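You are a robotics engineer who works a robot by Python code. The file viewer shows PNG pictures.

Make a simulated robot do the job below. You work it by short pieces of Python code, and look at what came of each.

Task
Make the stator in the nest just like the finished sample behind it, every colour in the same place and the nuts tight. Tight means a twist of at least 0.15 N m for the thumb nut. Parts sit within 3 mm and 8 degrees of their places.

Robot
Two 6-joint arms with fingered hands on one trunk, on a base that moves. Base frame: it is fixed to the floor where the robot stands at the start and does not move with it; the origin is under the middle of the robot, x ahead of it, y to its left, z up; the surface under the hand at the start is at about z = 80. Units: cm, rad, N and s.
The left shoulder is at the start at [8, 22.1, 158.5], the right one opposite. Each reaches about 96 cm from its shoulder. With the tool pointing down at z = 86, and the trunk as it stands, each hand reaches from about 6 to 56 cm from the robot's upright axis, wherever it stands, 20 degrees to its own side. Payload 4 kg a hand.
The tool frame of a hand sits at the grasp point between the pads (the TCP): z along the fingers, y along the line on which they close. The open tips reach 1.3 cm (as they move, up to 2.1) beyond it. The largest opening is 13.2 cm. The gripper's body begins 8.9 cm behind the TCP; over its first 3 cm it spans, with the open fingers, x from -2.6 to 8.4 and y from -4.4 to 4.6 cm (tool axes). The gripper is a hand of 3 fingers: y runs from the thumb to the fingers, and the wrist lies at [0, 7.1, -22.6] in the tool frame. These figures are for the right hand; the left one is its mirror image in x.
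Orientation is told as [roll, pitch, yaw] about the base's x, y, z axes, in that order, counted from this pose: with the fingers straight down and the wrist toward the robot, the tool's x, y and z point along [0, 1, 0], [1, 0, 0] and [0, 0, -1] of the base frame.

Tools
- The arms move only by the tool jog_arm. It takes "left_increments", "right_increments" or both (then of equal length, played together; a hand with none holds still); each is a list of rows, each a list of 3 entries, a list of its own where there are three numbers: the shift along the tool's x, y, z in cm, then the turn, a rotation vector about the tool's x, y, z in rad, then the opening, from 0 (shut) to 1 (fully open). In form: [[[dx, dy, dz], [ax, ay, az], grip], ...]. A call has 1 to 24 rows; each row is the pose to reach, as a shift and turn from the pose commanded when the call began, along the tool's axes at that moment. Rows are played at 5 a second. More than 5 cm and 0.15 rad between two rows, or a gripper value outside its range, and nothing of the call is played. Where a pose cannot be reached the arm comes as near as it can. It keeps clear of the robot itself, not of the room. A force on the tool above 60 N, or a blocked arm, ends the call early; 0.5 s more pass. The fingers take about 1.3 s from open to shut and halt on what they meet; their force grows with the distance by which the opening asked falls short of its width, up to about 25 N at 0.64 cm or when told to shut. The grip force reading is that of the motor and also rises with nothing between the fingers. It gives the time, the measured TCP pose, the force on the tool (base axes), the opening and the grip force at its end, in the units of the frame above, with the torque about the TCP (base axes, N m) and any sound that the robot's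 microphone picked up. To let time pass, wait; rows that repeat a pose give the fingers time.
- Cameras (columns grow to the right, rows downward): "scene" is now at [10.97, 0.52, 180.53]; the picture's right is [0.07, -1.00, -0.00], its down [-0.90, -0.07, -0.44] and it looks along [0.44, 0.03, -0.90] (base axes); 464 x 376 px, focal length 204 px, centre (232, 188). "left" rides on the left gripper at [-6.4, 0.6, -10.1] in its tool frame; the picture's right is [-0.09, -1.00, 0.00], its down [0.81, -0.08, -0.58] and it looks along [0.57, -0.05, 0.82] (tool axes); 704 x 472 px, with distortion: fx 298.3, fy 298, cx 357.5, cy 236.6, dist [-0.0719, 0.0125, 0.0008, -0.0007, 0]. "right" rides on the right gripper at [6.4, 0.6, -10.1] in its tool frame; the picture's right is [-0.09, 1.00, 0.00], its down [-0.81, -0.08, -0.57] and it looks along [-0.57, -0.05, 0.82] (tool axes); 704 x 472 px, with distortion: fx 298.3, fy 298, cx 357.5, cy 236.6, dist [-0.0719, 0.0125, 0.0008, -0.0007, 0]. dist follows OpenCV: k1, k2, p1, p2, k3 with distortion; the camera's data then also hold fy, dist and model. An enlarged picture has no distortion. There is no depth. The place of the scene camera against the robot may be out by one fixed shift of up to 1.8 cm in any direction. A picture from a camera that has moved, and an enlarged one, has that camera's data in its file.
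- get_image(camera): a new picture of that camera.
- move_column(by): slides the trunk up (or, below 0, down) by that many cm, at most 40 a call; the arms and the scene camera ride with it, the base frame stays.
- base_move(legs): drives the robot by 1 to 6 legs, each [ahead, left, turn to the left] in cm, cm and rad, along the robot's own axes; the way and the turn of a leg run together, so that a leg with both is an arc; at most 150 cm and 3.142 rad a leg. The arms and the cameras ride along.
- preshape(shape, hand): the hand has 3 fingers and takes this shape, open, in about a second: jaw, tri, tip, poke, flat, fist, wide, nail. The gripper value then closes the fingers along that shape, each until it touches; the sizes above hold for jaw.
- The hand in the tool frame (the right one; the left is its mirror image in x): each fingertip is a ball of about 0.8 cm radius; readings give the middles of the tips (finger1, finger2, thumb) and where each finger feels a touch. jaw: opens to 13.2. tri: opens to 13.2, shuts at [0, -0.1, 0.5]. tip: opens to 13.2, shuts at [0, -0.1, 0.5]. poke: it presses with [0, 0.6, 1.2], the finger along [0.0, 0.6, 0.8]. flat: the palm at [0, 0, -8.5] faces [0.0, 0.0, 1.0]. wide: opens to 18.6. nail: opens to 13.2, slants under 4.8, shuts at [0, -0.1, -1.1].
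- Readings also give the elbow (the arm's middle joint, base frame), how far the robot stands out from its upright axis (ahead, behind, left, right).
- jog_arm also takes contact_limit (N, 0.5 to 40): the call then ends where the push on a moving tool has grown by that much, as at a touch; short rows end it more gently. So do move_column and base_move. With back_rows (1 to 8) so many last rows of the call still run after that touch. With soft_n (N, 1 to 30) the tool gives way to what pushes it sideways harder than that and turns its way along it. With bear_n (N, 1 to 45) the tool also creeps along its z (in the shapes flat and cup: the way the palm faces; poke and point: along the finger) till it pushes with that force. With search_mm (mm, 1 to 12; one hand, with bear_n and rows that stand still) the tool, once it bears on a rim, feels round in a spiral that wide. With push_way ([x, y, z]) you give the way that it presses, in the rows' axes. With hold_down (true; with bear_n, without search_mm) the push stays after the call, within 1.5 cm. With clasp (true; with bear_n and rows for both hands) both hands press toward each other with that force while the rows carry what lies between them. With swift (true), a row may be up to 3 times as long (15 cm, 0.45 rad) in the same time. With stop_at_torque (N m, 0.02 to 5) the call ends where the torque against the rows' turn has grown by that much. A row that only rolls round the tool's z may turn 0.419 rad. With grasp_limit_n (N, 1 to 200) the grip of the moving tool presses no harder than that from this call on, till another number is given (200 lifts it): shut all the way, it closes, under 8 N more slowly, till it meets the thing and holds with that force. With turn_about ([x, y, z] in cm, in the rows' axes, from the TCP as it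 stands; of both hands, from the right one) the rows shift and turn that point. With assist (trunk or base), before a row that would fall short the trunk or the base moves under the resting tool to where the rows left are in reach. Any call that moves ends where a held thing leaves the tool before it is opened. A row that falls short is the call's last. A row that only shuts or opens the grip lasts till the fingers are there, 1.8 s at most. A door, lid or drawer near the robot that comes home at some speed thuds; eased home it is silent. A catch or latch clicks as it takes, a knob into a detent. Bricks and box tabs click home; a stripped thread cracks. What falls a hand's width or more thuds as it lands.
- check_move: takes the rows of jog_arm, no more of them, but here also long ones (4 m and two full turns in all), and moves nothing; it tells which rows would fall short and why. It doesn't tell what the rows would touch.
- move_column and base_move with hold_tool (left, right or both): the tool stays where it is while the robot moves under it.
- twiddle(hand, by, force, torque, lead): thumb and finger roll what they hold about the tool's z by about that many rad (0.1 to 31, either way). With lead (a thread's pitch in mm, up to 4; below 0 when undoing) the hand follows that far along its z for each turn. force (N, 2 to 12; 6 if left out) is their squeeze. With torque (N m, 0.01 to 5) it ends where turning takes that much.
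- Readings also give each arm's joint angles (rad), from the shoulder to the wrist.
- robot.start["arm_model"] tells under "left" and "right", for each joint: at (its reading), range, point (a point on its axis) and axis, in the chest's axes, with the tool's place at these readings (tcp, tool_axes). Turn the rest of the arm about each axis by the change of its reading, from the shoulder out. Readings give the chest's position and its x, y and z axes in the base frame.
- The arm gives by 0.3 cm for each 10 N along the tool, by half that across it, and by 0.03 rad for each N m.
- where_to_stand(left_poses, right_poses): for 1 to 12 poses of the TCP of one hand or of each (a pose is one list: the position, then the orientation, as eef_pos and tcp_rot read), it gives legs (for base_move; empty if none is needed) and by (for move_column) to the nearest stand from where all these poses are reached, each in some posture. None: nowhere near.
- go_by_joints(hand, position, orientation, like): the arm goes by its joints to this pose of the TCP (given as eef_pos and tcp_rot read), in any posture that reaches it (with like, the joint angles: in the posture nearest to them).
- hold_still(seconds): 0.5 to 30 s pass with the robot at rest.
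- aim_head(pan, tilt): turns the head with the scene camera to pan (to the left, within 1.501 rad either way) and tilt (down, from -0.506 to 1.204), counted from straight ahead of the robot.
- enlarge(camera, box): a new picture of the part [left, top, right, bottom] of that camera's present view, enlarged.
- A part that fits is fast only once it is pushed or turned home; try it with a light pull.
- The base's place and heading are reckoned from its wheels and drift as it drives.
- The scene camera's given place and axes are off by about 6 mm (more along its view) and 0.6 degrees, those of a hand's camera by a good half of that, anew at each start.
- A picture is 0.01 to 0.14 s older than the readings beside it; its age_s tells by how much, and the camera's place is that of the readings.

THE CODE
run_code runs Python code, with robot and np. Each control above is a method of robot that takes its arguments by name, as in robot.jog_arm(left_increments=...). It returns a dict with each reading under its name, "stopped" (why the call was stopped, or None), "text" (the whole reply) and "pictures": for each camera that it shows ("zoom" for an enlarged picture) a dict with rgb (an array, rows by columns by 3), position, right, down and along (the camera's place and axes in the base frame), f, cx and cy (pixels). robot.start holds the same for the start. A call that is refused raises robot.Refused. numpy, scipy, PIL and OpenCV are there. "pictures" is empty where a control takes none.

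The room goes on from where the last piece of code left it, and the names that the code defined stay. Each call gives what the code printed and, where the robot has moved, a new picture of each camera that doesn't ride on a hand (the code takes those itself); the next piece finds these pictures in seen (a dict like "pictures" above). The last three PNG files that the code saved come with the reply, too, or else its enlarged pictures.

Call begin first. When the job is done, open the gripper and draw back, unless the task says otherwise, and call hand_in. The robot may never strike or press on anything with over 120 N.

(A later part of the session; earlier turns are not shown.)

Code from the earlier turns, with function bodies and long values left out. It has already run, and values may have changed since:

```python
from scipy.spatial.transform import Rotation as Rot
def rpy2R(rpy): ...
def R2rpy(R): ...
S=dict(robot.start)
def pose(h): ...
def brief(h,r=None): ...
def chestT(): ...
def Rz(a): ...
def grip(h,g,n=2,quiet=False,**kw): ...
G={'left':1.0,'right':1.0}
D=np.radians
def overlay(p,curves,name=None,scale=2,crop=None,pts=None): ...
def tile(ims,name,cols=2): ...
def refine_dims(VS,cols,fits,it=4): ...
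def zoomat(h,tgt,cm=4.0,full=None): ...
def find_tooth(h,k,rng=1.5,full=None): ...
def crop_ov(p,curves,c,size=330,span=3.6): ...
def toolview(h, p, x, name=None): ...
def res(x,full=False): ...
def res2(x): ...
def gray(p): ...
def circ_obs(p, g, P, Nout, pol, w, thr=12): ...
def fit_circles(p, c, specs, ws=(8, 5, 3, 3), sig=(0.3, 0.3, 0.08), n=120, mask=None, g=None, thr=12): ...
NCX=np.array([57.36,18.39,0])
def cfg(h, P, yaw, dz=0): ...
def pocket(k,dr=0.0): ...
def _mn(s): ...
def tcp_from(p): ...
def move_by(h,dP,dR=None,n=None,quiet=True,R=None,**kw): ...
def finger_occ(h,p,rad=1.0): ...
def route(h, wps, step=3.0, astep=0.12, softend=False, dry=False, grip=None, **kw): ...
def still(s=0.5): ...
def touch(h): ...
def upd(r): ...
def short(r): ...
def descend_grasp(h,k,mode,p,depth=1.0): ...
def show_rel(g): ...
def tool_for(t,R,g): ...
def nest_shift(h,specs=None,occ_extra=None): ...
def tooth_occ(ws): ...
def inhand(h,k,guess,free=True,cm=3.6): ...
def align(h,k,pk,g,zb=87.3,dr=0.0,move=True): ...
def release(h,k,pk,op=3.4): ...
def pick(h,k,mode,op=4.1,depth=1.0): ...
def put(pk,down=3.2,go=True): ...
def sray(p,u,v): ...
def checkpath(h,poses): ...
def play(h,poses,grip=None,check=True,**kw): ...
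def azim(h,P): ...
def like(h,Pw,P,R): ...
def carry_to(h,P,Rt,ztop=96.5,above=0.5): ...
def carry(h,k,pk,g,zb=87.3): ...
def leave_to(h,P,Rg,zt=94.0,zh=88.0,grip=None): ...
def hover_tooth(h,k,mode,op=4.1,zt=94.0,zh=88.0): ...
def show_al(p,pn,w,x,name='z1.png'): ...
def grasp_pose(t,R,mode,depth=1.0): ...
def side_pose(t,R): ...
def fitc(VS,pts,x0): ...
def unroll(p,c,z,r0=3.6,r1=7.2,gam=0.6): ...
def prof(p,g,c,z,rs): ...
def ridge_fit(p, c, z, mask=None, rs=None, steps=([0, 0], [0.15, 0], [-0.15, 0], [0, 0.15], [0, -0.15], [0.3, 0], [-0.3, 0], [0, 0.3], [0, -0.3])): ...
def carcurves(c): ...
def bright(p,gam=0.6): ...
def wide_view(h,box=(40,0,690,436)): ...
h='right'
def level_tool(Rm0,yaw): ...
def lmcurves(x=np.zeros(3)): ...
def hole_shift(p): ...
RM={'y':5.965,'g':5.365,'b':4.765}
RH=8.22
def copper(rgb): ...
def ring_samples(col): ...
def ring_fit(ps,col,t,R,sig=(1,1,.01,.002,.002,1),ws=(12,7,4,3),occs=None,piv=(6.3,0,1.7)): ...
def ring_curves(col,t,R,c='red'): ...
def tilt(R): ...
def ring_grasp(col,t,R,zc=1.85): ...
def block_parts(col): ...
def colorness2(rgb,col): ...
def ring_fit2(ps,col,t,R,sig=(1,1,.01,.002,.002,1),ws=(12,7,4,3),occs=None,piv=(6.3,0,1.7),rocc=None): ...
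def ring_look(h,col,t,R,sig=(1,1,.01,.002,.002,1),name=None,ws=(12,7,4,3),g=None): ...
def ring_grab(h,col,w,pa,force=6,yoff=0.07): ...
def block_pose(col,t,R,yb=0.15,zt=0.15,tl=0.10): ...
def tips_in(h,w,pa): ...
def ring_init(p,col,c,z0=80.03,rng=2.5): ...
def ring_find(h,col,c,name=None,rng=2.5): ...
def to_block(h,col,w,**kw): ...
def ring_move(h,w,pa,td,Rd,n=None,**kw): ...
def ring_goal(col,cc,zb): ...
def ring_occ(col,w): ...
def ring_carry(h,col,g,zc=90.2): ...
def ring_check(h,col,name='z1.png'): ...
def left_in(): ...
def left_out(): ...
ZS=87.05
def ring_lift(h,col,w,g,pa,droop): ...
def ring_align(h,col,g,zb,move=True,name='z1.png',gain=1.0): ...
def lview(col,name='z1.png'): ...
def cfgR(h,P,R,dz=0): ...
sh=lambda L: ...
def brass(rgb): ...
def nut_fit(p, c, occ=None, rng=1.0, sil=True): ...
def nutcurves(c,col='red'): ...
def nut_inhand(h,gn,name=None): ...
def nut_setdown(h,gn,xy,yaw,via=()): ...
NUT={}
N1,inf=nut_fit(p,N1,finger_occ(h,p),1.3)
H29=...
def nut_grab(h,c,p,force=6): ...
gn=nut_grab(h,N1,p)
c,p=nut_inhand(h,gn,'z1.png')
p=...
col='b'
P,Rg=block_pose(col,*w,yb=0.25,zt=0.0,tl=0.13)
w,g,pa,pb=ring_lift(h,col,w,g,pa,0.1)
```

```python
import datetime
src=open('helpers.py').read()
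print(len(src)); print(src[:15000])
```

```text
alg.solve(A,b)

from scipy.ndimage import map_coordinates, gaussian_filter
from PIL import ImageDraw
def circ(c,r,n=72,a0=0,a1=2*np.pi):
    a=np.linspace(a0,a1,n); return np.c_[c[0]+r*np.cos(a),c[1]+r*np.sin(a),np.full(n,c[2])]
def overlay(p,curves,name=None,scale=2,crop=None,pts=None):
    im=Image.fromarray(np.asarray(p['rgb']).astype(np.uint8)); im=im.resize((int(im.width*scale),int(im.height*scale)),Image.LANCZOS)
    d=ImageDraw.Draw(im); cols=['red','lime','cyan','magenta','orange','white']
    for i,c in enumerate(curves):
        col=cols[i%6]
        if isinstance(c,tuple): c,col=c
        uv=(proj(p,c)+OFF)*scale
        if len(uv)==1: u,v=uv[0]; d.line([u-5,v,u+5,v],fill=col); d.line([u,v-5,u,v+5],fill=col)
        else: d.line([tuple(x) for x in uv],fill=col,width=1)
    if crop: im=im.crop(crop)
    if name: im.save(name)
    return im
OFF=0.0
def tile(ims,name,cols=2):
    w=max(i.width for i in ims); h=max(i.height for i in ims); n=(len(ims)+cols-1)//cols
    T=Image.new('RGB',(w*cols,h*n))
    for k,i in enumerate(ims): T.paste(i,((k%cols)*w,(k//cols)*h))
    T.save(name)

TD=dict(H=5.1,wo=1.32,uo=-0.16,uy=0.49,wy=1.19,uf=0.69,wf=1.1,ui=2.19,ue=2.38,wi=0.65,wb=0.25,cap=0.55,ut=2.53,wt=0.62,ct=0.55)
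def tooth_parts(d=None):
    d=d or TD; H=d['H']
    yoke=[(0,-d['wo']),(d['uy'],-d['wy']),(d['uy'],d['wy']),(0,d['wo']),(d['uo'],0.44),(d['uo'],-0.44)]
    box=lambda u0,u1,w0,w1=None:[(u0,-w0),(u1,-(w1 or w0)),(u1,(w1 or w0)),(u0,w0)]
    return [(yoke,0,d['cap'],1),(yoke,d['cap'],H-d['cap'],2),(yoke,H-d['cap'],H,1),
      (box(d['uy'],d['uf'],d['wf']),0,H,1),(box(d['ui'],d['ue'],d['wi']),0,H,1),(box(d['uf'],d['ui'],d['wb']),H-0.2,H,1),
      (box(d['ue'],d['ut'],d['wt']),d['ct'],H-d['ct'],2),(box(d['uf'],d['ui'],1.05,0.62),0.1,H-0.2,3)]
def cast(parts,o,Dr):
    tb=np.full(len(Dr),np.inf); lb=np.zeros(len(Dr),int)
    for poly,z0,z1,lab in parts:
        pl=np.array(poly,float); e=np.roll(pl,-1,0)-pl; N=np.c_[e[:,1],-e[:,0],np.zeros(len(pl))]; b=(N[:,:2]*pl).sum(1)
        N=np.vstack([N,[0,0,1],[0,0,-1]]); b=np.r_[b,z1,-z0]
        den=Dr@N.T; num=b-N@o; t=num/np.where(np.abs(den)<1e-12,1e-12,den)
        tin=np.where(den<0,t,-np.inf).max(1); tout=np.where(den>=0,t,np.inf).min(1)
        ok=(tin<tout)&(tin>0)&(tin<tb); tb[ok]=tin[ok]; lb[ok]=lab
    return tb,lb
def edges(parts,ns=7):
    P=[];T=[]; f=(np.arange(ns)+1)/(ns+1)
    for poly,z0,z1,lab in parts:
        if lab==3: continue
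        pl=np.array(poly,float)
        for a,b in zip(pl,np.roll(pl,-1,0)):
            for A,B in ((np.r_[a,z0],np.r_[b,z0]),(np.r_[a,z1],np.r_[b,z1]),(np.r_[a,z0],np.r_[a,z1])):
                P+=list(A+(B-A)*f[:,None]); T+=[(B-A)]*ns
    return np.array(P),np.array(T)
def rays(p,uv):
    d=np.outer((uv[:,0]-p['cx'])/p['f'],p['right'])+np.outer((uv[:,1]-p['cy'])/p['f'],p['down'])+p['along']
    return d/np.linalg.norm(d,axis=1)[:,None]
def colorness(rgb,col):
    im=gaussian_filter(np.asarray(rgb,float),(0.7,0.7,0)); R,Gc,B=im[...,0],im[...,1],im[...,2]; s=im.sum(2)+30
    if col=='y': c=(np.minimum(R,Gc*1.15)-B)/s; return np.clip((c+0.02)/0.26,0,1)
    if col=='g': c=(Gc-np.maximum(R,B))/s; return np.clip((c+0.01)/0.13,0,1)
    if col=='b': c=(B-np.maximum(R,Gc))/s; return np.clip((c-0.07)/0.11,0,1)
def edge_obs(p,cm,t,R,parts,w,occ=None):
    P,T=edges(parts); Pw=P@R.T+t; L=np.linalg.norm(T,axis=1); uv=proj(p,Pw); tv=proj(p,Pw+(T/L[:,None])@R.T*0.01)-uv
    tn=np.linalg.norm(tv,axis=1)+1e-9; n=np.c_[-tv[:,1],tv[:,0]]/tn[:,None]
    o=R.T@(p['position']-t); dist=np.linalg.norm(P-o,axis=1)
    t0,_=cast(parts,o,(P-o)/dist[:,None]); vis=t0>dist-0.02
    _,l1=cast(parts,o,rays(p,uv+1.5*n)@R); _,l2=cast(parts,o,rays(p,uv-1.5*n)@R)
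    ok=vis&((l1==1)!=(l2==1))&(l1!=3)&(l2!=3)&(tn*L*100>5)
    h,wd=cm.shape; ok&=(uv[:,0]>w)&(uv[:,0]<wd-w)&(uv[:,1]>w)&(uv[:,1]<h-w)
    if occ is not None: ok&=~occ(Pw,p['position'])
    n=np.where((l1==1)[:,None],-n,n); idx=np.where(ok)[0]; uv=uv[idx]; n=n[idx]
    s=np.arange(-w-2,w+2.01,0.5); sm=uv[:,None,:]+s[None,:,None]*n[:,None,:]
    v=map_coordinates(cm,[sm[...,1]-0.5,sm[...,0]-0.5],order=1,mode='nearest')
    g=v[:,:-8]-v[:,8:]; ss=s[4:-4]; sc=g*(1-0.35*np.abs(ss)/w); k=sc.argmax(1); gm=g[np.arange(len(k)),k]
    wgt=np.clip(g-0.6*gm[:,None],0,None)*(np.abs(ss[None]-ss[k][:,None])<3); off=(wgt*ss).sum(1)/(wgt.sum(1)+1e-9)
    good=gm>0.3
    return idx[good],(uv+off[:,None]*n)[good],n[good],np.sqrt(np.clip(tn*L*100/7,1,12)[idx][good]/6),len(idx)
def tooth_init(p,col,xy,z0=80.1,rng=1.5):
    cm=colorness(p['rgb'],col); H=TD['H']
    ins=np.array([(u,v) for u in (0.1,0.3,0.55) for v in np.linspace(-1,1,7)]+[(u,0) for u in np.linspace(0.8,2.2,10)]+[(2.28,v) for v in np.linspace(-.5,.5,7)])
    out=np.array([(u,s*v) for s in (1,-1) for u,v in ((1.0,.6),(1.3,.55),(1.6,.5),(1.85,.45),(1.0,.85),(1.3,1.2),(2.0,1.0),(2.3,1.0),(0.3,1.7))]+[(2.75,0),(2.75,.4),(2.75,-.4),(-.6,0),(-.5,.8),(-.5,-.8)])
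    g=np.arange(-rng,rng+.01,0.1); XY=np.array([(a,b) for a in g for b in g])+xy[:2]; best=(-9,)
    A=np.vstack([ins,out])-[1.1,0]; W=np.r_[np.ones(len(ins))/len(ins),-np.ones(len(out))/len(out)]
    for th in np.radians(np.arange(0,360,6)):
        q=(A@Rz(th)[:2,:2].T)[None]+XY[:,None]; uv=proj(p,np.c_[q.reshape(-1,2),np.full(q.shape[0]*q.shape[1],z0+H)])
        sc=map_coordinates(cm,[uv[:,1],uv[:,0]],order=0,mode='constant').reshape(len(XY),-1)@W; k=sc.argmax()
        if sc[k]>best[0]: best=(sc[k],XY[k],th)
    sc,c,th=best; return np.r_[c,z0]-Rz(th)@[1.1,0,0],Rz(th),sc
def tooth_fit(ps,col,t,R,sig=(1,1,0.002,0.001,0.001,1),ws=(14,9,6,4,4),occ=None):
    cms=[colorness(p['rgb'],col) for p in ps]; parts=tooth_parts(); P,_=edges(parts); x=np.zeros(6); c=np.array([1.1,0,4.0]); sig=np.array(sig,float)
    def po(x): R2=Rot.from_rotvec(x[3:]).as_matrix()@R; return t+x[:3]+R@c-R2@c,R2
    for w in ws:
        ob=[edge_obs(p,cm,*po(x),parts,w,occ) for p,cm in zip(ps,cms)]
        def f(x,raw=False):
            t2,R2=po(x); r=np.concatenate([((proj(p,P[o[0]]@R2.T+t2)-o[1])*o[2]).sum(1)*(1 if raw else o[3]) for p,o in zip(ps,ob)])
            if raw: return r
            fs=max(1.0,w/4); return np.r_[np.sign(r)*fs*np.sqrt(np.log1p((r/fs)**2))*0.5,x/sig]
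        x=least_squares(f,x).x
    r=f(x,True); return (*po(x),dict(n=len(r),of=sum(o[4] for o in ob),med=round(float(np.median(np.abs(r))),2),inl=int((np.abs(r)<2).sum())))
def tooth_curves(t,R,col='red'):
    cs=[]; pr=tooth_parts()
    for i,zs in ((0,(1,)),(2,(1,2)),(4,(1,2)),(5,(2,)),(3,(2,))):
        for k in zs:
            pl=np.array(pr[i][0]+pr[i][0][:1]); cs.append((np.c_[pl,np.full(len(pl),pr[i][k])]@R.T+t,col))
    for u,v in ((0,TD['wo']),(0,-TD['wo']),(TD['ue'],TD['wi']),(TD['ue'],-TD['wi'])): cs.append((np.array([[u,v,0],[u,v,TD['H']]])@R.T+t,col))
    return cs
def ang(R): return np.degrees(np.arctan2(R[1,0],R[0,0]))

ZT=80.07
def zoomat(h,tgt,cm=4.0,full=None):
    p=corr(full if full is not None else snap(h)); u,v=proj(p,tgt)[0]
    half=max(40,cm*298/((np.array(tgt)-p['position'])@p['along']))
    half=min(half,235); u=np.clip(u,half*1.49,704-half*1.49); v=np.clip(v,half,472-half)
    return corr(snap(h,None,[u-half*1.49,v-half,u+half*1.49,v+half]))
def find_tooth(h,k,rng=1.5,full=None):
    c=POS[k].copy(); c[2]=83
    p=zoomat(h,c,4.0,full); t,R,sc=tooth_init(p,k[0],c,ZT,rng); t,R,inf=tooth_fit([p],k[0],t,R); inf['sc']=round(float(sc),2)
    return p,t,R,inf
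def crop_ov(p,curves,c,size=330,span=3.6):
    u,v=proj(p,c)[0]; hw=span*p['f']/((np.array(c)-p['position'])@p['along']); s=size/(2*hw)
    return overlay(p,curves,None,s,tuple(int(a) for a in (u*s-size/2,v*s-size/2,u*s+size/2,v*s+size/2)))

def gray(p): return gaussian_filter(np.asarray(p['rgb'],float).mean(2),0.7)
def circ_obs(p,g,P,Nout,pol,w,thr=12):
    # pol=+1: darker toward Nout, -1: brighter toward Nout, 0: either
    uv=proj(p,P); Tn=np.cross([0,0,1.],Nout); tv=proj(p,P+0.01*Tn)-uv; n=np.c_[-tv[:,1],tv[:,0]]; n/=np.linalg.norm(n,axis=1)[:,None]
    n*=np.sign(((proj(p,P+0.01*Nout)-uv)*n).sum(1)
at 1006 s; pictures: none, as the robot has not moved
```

```python
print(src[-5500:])
h='right'
P0,R0=pose(h); print(P0,R2rpy(R0))
r=move_by(h,[0,0,6.5],n=10); still()
P0,R0=pose(h)
route(h,[(np.array([72,-10,P0[2]+1.0]),None)],step=1.2,astep=0.08); still()
print(pose(h)[0],S[h+'_mean force'],touch(h))
w,g1,pa,pb=ring_look(h,'b',None,None,sig=(.05,.05,.05,.05,.05,.02),g=g,ws=(9,6,4,3),name='z1.png')
```

```text
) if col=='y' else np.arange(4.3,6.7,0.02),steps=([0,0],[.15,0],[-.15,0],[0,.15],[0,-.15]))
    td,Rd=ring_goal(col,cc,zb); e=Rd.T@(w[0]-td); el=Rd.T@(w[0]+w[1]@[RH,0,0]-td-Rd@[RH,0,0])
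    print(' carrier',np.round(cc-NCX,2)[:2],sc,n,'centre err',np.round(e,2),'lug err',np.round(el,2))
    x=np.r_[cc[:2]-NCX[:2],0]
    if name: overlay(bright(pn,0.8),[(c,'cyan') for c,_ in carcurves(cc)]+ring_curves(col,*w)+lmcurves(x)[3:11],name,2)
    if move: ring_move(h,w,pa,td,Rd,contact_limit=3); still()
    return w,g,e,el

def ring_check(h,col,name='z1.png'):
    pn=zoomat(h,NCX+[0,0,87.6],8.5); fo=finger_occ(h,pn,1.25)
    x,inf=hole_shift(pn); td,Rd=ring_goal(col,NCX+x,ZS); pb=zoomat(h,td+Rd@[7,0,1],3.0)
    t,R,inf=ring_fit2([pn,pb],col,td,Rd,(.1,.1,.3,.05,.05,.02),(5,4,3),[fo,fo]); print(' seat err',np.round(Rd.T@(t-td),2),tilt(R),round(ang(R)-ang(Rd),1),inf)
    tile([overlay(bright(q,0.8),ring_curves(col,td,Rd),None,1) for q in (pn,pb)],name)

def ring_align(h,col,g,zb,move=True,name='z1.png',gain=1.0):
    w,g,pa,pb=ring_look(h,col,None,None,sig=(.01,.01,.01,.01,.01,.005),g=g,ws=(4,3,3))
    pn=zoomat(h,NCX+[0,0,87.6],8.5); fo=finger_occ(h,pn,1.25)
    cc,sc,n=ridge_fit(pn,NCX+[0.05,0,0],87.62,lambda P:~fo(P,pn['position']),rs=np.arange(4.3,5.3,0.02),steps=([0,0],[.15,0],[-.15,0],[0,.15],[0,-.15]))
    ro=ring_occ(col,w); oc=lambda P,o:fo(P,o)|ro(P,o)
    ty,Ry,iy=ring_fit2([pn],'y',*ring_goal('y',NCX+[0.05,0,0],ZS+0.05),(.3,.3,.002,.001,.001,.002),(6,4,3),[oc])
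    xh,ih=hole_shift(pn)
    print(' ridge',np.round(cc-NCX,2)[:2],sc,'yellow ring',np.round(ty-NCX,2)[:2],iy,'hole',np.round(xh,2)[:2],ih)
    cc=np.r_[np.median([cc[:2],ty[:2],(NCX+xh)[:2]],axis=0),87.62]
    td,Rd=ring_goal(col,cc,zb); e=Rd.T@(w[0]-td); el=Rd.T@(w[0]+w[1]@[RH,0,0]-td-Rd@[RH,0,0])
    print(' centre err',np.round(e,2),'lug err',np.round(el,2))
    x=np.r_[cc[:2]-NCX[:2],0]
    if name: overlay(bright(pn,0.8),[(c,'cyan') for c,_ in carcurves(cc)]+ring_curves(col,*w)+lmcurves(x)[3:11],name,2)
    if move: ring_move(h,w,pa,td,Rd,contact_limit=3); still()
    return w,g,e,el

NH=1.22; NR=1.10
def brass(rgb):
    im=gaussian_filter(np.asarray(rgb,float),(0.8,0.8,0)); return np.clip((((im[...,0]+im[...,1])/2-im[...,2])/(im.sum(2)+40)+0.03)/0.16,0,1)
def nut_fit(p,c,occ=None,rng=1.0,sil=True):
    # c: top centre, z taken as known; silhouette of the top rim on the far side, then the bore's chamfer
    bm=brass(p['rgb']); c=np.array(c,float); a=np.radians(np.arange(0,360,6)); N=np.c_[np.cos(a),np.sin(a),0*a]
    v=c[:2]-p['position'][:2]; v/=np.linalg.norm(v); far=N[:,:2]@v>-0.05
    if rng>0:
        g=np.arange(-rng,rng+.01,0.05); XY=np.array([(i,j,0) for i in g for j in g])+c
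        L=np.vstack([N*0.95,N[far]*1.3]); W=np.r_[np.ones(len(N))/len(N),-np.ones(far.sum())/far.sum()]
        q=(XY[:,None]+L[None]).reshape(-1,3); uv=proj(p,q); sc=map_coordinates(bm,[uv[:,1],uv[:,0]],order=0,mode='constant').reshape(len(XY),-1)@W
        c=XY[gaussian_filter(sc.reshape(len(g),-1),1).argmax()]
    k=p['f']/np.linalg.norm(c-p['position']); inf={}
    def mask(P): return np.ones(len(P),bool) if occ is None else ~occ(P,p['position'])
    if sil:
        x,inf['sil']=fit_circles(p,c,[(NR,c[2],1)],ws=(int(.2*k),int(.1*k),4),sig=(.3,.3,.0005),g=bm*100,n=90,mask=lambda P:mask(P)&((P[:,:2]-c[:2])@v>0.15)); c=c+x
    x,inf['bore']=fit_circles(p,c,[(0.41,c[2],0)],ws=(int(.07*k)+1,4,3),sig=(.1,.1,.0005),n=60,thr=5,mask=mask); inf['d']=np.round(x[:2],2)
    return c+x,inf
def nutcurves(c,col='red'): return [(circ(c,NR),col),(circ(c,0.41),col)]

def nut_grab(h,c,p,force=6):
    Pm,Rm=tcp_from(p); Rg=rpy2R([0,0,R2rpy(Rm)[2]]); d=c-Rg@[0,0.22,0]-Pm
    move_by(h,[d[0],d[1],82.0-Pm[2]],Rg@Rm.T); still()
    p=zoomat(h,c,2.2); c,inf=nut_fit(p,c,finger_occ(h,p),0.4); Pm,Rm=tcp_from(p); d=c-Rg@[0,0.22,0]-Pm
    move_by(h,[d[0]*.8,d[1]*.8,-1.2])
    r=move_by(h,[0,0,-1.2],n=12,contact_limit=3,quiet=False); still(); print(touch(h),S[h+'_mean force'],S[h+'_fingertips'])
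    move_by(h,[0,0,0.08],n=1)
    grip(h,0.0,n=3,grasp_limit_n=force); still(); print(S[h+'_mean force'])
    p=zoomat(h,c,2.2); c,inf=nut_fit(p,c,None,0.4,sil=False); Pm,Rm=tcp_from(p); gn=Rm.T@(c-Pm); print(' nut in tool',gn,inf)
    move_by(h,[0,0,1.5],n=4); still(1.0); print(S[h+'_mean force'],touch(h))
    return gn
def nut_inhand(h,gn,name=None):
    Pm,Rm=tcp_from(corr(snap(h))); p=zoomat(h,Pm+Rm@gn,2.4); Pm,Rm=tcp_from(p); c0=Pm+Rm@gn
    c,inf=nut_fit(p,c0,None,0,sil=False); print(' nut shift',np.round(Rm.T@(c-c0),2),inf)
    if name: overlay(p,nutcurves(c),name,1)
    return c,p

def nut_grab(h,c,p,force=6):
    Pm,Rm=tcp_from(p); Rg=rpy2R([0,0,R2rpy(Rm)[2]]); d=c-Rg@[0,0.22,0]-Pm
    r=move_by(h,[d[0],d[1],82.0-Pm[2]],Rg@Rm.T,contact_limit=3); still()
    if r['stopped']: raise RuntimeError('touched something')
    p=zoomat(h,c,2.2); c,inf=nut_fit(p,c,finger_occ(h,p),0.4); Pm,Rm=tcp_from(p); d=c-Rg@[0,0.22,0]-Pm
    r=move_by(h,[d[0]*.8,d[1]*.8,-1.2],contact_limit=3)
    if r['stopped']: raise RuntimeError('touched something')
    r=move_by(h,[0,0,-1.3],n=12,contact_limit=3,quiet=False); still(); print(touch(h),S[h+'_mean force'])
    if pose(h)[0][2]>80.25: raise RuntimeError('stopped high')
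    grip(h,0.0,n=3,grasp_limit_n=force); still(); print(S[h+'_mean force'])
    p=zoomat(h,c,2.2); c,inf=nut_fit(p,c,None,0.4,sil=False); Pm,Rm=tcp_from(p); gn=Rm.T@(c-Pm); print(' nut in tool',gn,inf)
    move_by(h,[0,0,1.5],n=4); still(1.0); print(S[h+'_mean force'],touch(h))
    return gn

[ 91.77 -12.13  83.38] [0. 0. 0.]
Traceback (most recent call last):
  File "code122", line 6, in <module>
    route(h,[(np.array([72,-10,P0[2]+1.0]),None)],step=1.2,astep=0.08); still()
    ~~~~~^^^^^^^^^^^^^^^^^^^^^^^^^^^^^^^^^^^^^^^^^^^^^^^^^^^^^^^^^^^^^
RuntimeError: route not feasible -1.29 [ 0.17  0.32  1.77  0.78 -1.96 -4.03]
at 1009 s; pictures: scene
```

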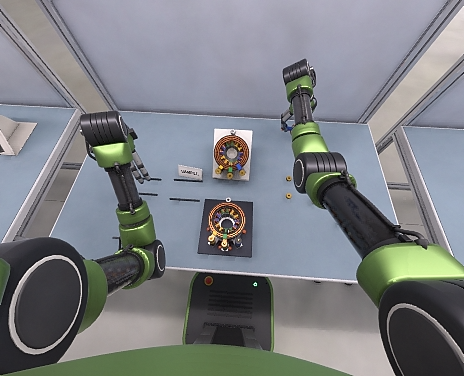

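```python
import re
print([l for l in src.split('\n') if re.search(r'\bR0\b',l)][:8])
R0=np.array([[0,1,0],[1,0,0],[0,0,-1.]])
print(pose(h)[0],R2rpy(pose(h)[1]),S['right_tcp_rot'] if 'right_tcp_rot' in S else list(S.keys()))
print(S[h+'_mean force'],touch(h))
w,g1,pa,pb=ring_look(h,'b',None,None,sig=(.05,.05,.05,.05,.05,.02),g=g,ws=(9,6,4,3),name='z1.png')
i=src.rfind('def route'); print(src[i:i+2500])
```

```text
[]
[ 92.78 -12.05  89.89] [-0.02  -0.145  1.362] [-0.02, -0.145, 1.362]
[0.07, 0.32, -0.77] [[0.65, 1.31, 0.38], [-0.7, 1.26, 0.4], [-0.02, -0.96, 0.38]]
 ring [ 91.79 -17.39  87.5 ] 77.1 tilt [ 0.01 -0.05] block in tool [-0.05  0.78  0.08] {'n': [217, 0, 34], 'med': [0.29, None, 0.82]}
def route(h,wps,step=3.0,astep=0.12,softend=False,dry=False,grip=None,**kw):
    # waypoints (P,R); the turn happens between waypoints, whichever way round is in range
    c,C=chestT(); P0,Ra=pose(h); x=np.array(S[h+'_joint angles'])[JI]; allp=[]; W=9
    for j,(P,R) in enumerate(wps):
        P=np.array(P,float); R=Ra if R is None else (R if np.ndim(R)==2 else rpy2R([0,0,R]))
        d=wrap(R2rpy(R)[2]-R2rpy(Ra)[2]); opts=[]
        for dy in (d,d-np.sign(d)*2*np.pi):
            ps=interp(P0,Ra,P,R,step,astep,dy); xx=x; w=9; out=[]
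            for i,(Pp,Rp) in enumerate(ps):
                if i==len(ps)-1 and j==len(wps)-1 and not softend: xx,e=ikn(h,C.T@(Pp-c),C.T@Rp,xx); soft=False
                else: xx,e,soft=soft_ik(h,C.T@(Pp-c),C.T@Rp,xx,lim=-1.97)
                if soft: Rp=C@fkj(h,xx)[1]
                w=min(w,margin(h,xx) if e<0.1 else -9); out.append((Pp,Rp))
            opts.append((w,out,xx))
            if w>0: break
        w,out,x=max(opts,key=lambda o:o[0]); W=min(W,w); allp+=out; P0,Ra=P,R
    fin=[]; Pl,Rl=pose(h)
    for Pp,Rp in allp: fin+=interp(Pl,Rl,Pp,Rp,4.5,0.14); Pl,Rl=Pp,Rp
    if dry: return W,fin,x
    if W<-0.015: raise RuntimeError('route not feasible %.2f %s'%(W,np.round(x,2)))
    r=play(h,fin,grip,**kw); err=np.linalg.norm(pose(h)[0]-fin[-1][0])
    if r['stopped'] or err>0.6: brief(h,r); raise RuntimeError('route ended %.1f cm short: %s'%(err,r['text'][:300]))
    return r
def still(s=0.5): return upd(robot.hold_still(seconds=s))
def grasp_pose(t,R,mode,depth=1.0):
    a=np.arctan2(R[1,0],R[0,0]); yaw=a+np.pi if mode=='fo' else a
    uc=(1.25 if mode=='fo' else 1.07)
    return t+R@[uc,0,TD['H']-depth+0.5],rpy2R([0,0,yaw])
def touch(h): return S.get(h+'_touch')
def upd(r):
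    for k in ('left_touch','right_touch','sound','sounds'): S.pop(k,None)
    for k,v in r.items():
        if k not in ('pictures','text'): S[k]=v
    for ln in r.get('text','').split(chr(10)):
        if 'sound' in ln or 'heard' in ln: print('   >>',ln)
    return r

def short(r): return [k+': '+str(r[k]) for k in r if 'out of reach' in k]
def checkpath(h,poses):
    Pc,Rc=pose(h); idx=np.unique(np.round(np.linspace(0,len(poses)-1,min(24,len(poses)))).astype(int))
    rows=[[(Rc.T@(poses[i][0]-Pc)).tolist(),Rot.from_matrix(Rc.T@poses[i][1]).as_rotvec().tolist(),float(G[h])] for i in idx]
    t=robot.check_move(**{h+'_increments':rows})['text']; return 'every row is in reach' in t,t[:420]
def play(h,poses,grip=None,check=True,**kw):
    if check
at 1009 s; pictures: z1.png
```

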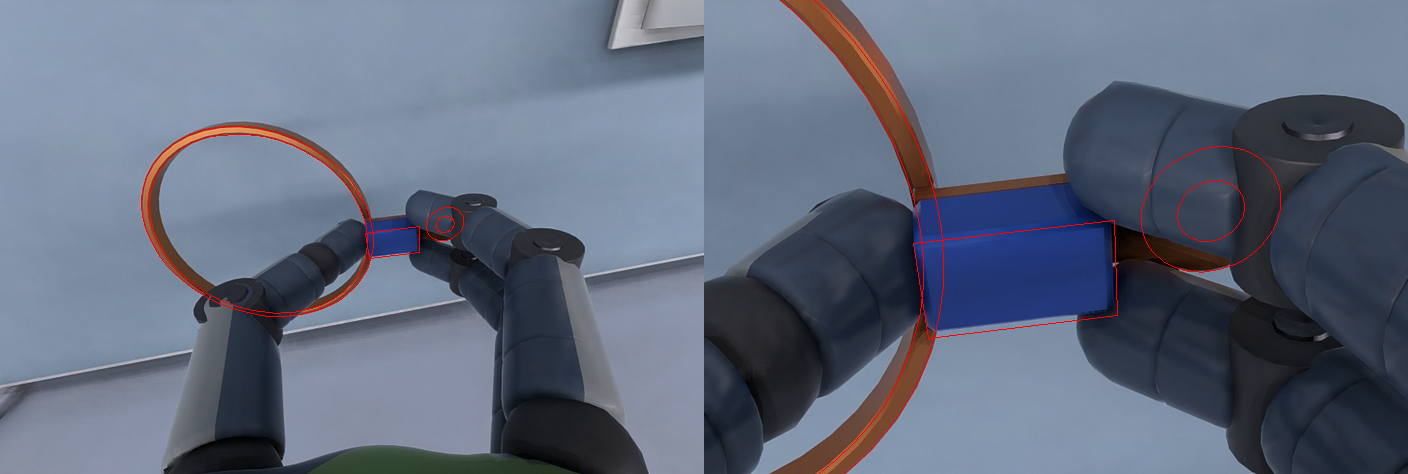

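```python
g=g1
Pn,Rn=pose(h)
print(S[h+'_joint angles'])
for tgt in [(80,-11,91),(72,-10,91),(66,-6,91)]:
    for yw in (None,D(100),D(120)):
        Rt=Rn if yw is None else Rz(yw-R2rpy(Rn)[2])@Rn
        W_,fin,x=route(h,[(np.array(tgt,float),Rt)],step=1.2,astep=0.08,dry=True); print(tgt,yw,round(W_,2),np.round(x,2))
```

```text
[-0.091, 0.852, 0.0, 0.88, -0.562, -1.745, -1.55]
(80, -11, 91) None -0.0 [-0.09  0.48  1.57 -0.62 -2.01 -1.74]
(80, -11, 91) 1.7453292519943295 0.17 [-0.08  0.44  1.62 -0.54 -1.84 -2.06]
(80, -11, 91) 2.0943951023931953 0.26 [-0.07  0.42  1.67 -0.43 -1.7  -2.35]
(72, -10, 91) None -0.09 [-0.09  0.28  1.87 -0.65 -2.1  -1.81]
(72, -10, 91) 1.7453292519943295 0.08 [-0.08  0.25  1.92 -0.56 -1.92 -2.11]
(72, -10, 91) 2.0943951023931953 0.21 [-0.07  0.22  1.96 -0.43 -1.79 -2.39]
(66, -6, 91) None -0.18 [-0.18  0.13  2.08 -0.69 -2.19 -1.78]
(66, -6, 91) 1.7453292519943295 0.0 [-0.17  0.1   2.12 -0.6  -2.01 -2.07]
(66, -6, 91) 2.0943951023931953 0.14 [-0.16  0.07  2.15 -0.47 -1.86 -2.35]
at 1009 s; pictures: none, as the robot has not moved
```

```python
Rt=Rz(D(118)-R2rpy(Rn)[2])@Rn
route(h,[(np.array([72,-11,92.]),Rt)],step=1.2,astep=0.06); still()
print(pose(h)[0],S[h+'_mean force'],touch(h))
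r=upd(robot.move_column(by=25,hold_tool='both')); print(r['stopped'], r['text'][:200]); still()
print(pose(h)[0],pose('left')[0],chestT()[0],S[h+'_mean force'],touch(h))
w,g1,pa,pb=ring_look(h,'b',None,None,sig=(.05,.05,.05,.05,.05,.02),g=g,ws=(9,6,4,3),name='z1.png')
```

```text
[ 71.91 -11.1   91.93] [0.11, -0.14, -0.99] [[0.67, 1.24, 0.52], [-0.69, 1.3, 0.57], [0.04, -0.83, 0.42]]
None t: 1017.6
left_eef_pos: [77.98, 46.12, 97.01]
left_tcp_rot: [-0.004, 0.0, -2.794]
left_wrist_force: [0.1, -0.2, -0.5]
left_moment: [0.01, -0.01, -0.01]
left_grip_width: 13.18
left_grip_force: 0.0
left
[ 71.93 -11.15  91.93] [77.99 46.12 97.05] [ 24.64  21.44 158.36] [0.04, -0.19, -0.68] [[0.61, 1.35, 0.52], [-0.76, 1.26, 0.44], [0.0, -0.91, 0.4]]
 ring [ 74.69 -15.84  89.7 ] 117.0 tilt [-0.025 -0.034] block in tool [-0.03  0.84  0.08] {'n': [219, 0, 46], 'med': [0.31, None, 1.1]}
at 1018 s; pictures: scene, z1.png
```

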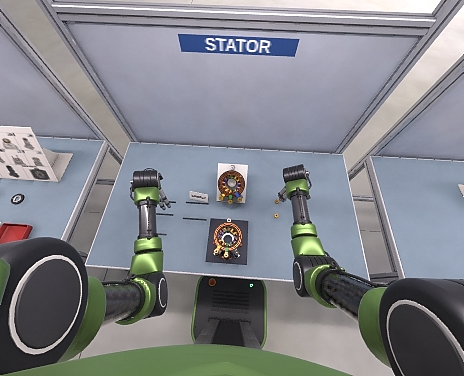

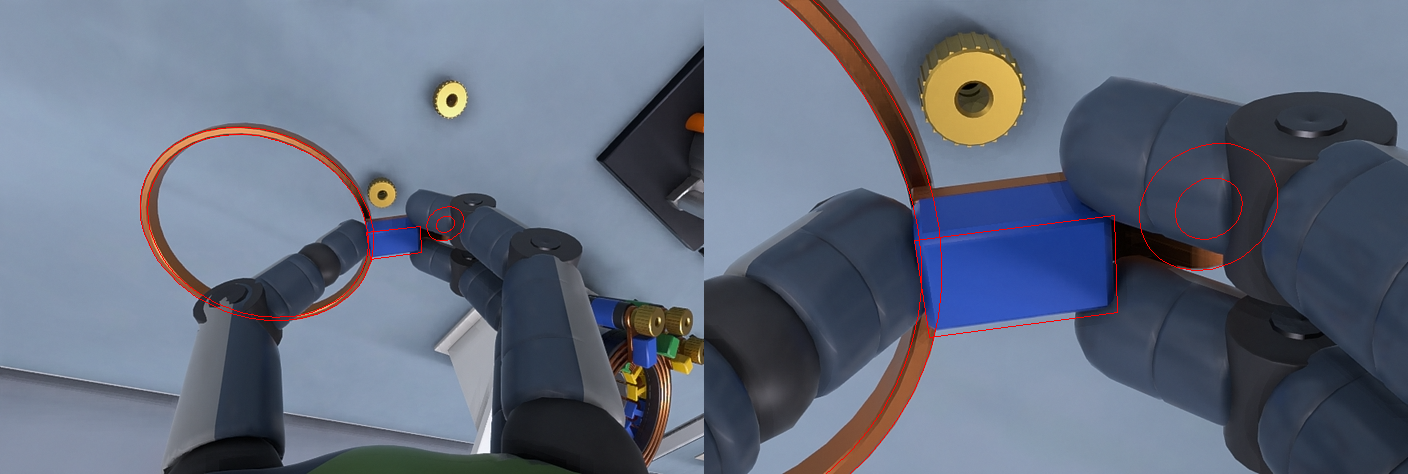

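```python
g=g1; print(RM,RH)
td,Rd=ring_goal('b',NCX,90.8); Pt,Rt=tool_for(td,Rd,g); Pn,Rn=pose(h)
Wp=np.array([52,3,Pt[2]])
wps=[(np.r_[Pn[:2],Pt[2]],None),(Wp,like(h,Wp,Pt,Rt)),(Pt,Rt),(Pt-[0,0,1.2],Rt)]
W_,fin,x=route(h,wps,step=1.5,astep=0.08,dry=True); print(W_,np.round(x,2),len(fin))
ys=np.degrees([R2rpy(q[1])[2] for q in fin]); print(np.round(ys[::3]))
print(np.round([ (q[0]+q[1]@g[0]) for q in fin][::3],1))
```

```text
{'y': 5.965, 'g': 5.365, 'b': 4.765} 8.22
0.18966586273883612 [-0.86 -0.31  1.79 -0.18 -0.93 -2.8 ] 28
[ 118.  128.  139.  150.  160.  171. -180. -171. -163. -157.]
[[ 74.4 -15.9  90.6]
 [ 71.8 -12.9  90.6]
 [ 69.   -9.7  90.7]
 [ 66.1  -6.5  90.7]
 [ 63.   -3.1  90.7]
 [ 59.7   0.4  90.8]
 [ 57.5   4.5  90.8]
 [ 57.6   9.7  90.8]
 [ 57.5  14.9  90.8]
 [ 57.4  18.4  89.6]]
at 1018 s; pictures: none, as the robot has not moved
```

```python
route(h,wps,step=1.5,astep=0.08); still(); print(S[h+'_mean force'],touch(h))
w,g2,e,el=ring_align(h,'b',g,89.4,move=False)
print(tilt(w[1]))
```

```text
[0.2, -0.13, -0.57] [[0.64, 1.21, 0.4], [-0.65, 1.28, 0.52], [0.02, -1.01, 0.44]]
 ring [57.56 18.51 89.2 ] -158.3 tilt [ 0.013 -0.03 ] block in tool [-0.04  0.81  0.08] {'n': [136, 0, 45], 'med': [1.67, None, 1.61]}
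 ridge [-0.02 -0.1 ] -18.8 yellow ring [-0.01 -0.13] {'n': [105, 31, 0], 'med': [0.84, 0.98, None]} hole [-0.06 -0.2 ] {'n': 72, 'med': 0.19, 'inl': 67}
 centre err [-0.3  -0.15 -0.2 ] lug err [-0.3  -0.22  0.05]
[ 0.013 -0.03 ]
at 1026 s; pictures: scene, z1.png
```

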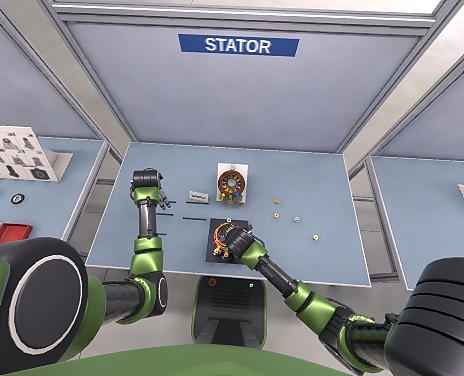

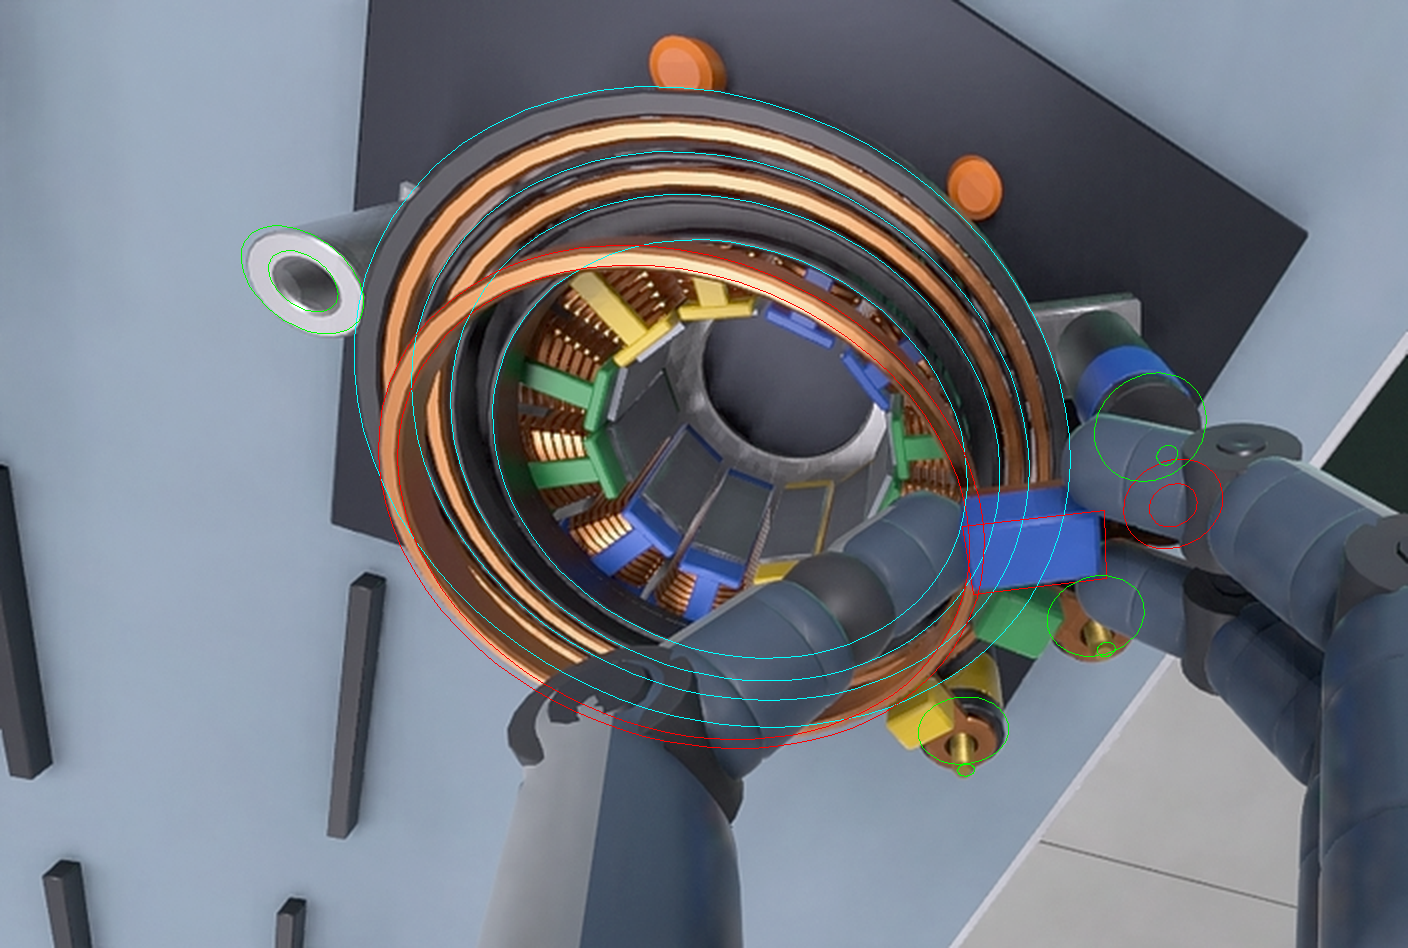

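```python
def ring_align_fixed(h,col,g,zb,move=True,name='z1.png'):
    pn=zoomat(h,NCX+[0,0,87.6],8.5); fo=finger_occ(h,pn,1.25)
    Pm,Rm=tcp_from(pn); w=(Pm+Rm@g[0],Rm@g[1])
    cc,sc,n=ridge_fit(pn,NCX+[0.05,0,0],87.62,lambda P:~fo(P,pn['position']),rs=np.arange(4.3,5.3,0.02),steps=([0,0],[.15,0],[-.15,0],[0,.15],[0,-.15]))
    ro=ring_occ(col,w); oc=lambda P,o:fo(P,o)|ro(P,o)
    ty,Ry,iy=ring_fit2([pn],'y',*ring_goal('y',NCX+[0.05,0,0],ZS+0.05),(.3,.3,.002,.001,.001,.002),(6,4,3),[oc])
    xh,ih=hole_shift(pn)
    print(' ridge',np.round(cc-NCX,2)[:2],sc,'yellow ring',np.round(ty-NCX,2)[:2],iy,'hole',np.round(xh,2)[:2],ih)
    cc=np.r_[np.median([cc[:2],ty[:2],(NCX+xh)[:2]],axis=0),87.62]
    td,Rd=ring_goal(col,cc,zb); e=Rd.T@(w[0]-td); el=Rd.T@(w[0]+w[1]@[RH,0,0]-td-Rd@[RH,0,0])
    print(' centre err',np.round(e,2),'lug err',np.round(el,2),'tilt',tilt(w[1]))
    x=np.r_[cc[:2]-NCX[:2],0]
    if name: overlay(bright(pn,0.8),[(c,'cyan') for c,_ in carcurves(cc)]+ring_curves(col,*w)+lmcurves(x)[3:11],name,2)
    if move: ring_move(h,w,pn,td,Rd,contact_limit=3); still()
    return w,e,el
w,e,el=ring_align_fixed(h,'b',g,89.4,move=False)
```

```text
ridge [-0.02 -0.1 ] -18.8 yellow ring [-0.01 -0.13] {'n': [103, 31, 0], 'med': [0.83, 0.97, None]} hole [-0.06 -0.2 ] {'n': 72, 'med': 0.19, 'inl': 67}
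 centre err [-0.33 -0.18 -0.03] lug err [-0.33 -0.24  0.  ] tilt [ 0.003 -0.004]
at 1026 s; pictures: z1.png
```

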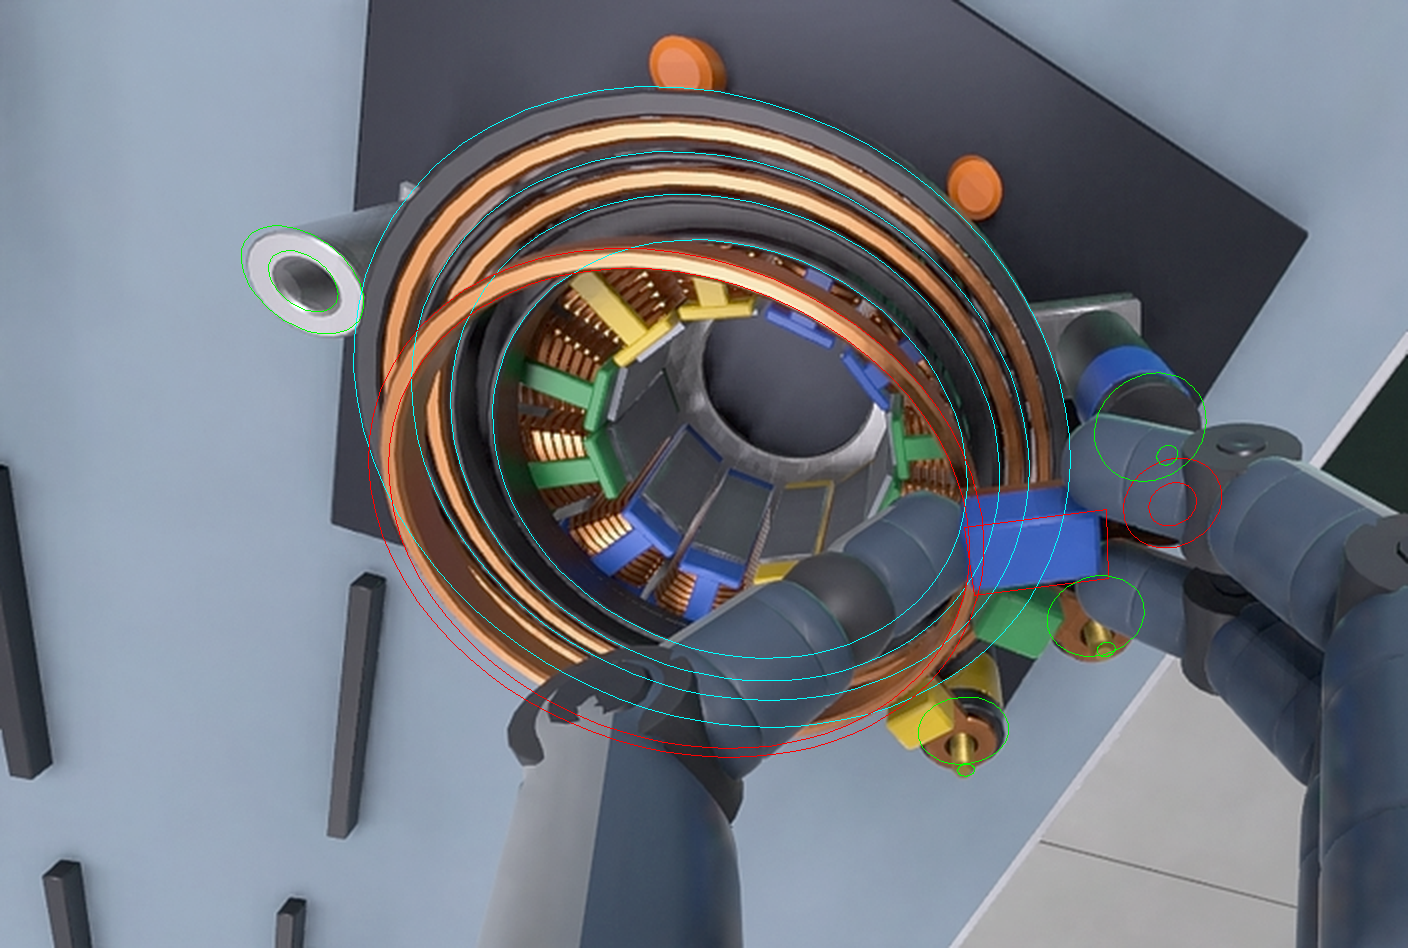

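```python
res=[]
for tl in (0.0,0.02,0.04,0.06):
    c=np.array([6.3,0,1.7]); Rr=g2[1]@Rot.from_rotvec([0,-tl,0]).as_matrix(); gg=(g2[0]+g2[1]@c-Rr@c,Rr)
    w_,g_,pa,pb=ring_look(h,'b',None,None,sig=(.02,.02,.02,.03,.03,.01),g=gg,ws=(4,3,3)); res.append((w_,g_))
pn=zoomat(h,NCX+[0,0,87.6],8.5)
ims=[]
for w_,g_ in (res[0],res[2]):
    Pm,Rm=tcp_from(pn); ims.append(overlay(bright(pn,0.8),ring_curves('b',Pm+Rm@g_[0],Rm@g_[1]),None,2,(300,180,1050,800)))
tile(ims,'z1.png')
```

```text
ring [57.57 18.51 89.16] -157.9 tilt [ 0.042 -0.039] block in tool [-0.06  0.78  0.06] {'n': [133, 0, 45], 'med': [1.05, None, 0.66]}
 ring [57.57 18.51 89.16] -157.9 tilt [ 0.042 -0.039] block in tool [-0.05  0.78  0.06] {'n': [135, 0, 45], 'med': [1.04, None, 0.64]}
 ring [57.57 18.51 89.16] -158.0 tilt [ 0.036 -0.04 ] block in tool [-0.05  0.78  0.06] {'n': [141, 0, 47], 'med': [1.23, None, 0.73]}
 ring [57.54 18.52 89.08] -158.1 tilt [ 0.02  -0.053] block in tool [-0.05  0.77  0.06] {'n': [129, 0, 46], 'med': [1.46, None, 0.64]}
at 1026 s; pictures: z1.png
```

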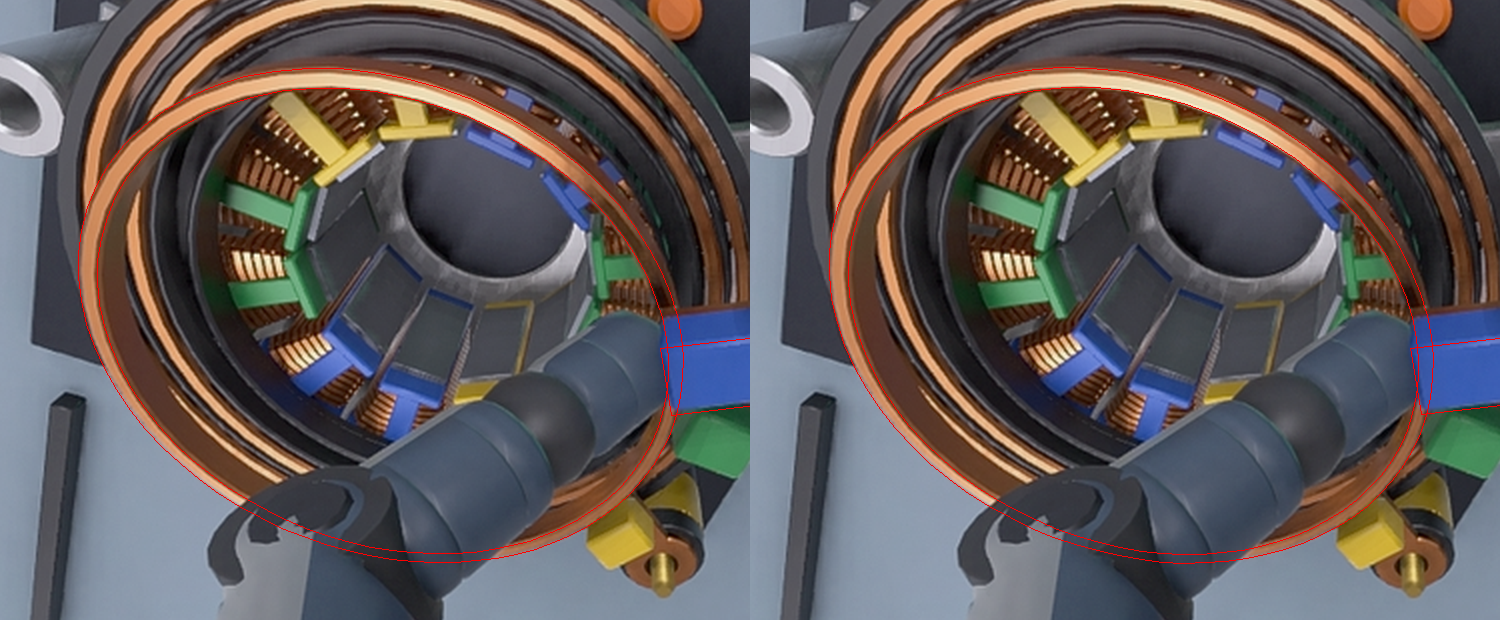

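```python
g=res[0][1]
def refit(h,col,g):
    w_,g_,pa,pb=ring_look(h,col,None,None,sig=(.02,.02,.02,.03,.03,.01),g=g,ws=(4,3,3)); return g_
w,e,el=ring_align_fixed(h,'b',g,89.3,name=None)
g=refit(h,'b',g)
w,e,el=ring_align_fixed(h,'b',g,88.7,name=None)
g=refit(h,'b',g)
w,e,el=ring_align_fixed(h,'b',g,88.7,move=False); print(S[h+'_mean force'],touch(h))
```

```text
ridge [-0.02 -0.1 ] -19.5 yellow ring [-0.01 -0.13] {'n': [105, 31, 0], 'med': [0.85, 0.96, None]} hole [-0.06 -0.2 ] {'n': 72, 'med': 0.19, 'inl': 66}
 centre err [-0.31 -0.15 -0.14] lug err [-0.32 -0.17  0.18] tilt [ 0.042 -0.039]
 ring [57.47 18.42 89.52] -157.5 tilt [-0.001 -0.001] block in tool [-0.05  0.78  0.05] {'n': [142, 0, 46], 'med': [0.85, None, 0.76]}
 ridge [0.12 0.04] -10.0 yellow ring [ 0.12 -0.02] {'n': [111, 28, 0], 'med': [0.67, 1.12, None]} hole [ 0.03 -0.04] {'n': 69, 'med': 0.23, 'inl': 63}
 centre err [-0.02 -0.05  0.82] lug err [-0.02 -0.01  0.82] tilt [-0.001 -0.001]
 ring [57.41 18.09 88.63] -157.9 tilt [ 0.019 -0.018] block in tool [-0.06  0.78  0.05] {'n': [160, 0, 48], 'med': [1.15, None, 0.55]}
 ridge [ 0.11 -0.2 ] -7.8 yellow ring [ 0.16 -0.15] {'n': [112, 26, 0], 'med': [1.05, 1.88, None]} hole [ 0.04 -0.14] {'n': 66, 'med': 0.23, 'inl': 61}
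 centre err [ 0.1   0.11 -0.07] lug err [0.1  0.09 0.08] tilt [ 0.019 -0.018]
[-0.28, -0.17, -0.94] [[0.61, 1.3, 0.44], [-0.72, 1.28, 0.5], [-0.01, -1.0, 0.41]]
at 1029 s; pictures: scene, z1.png
```

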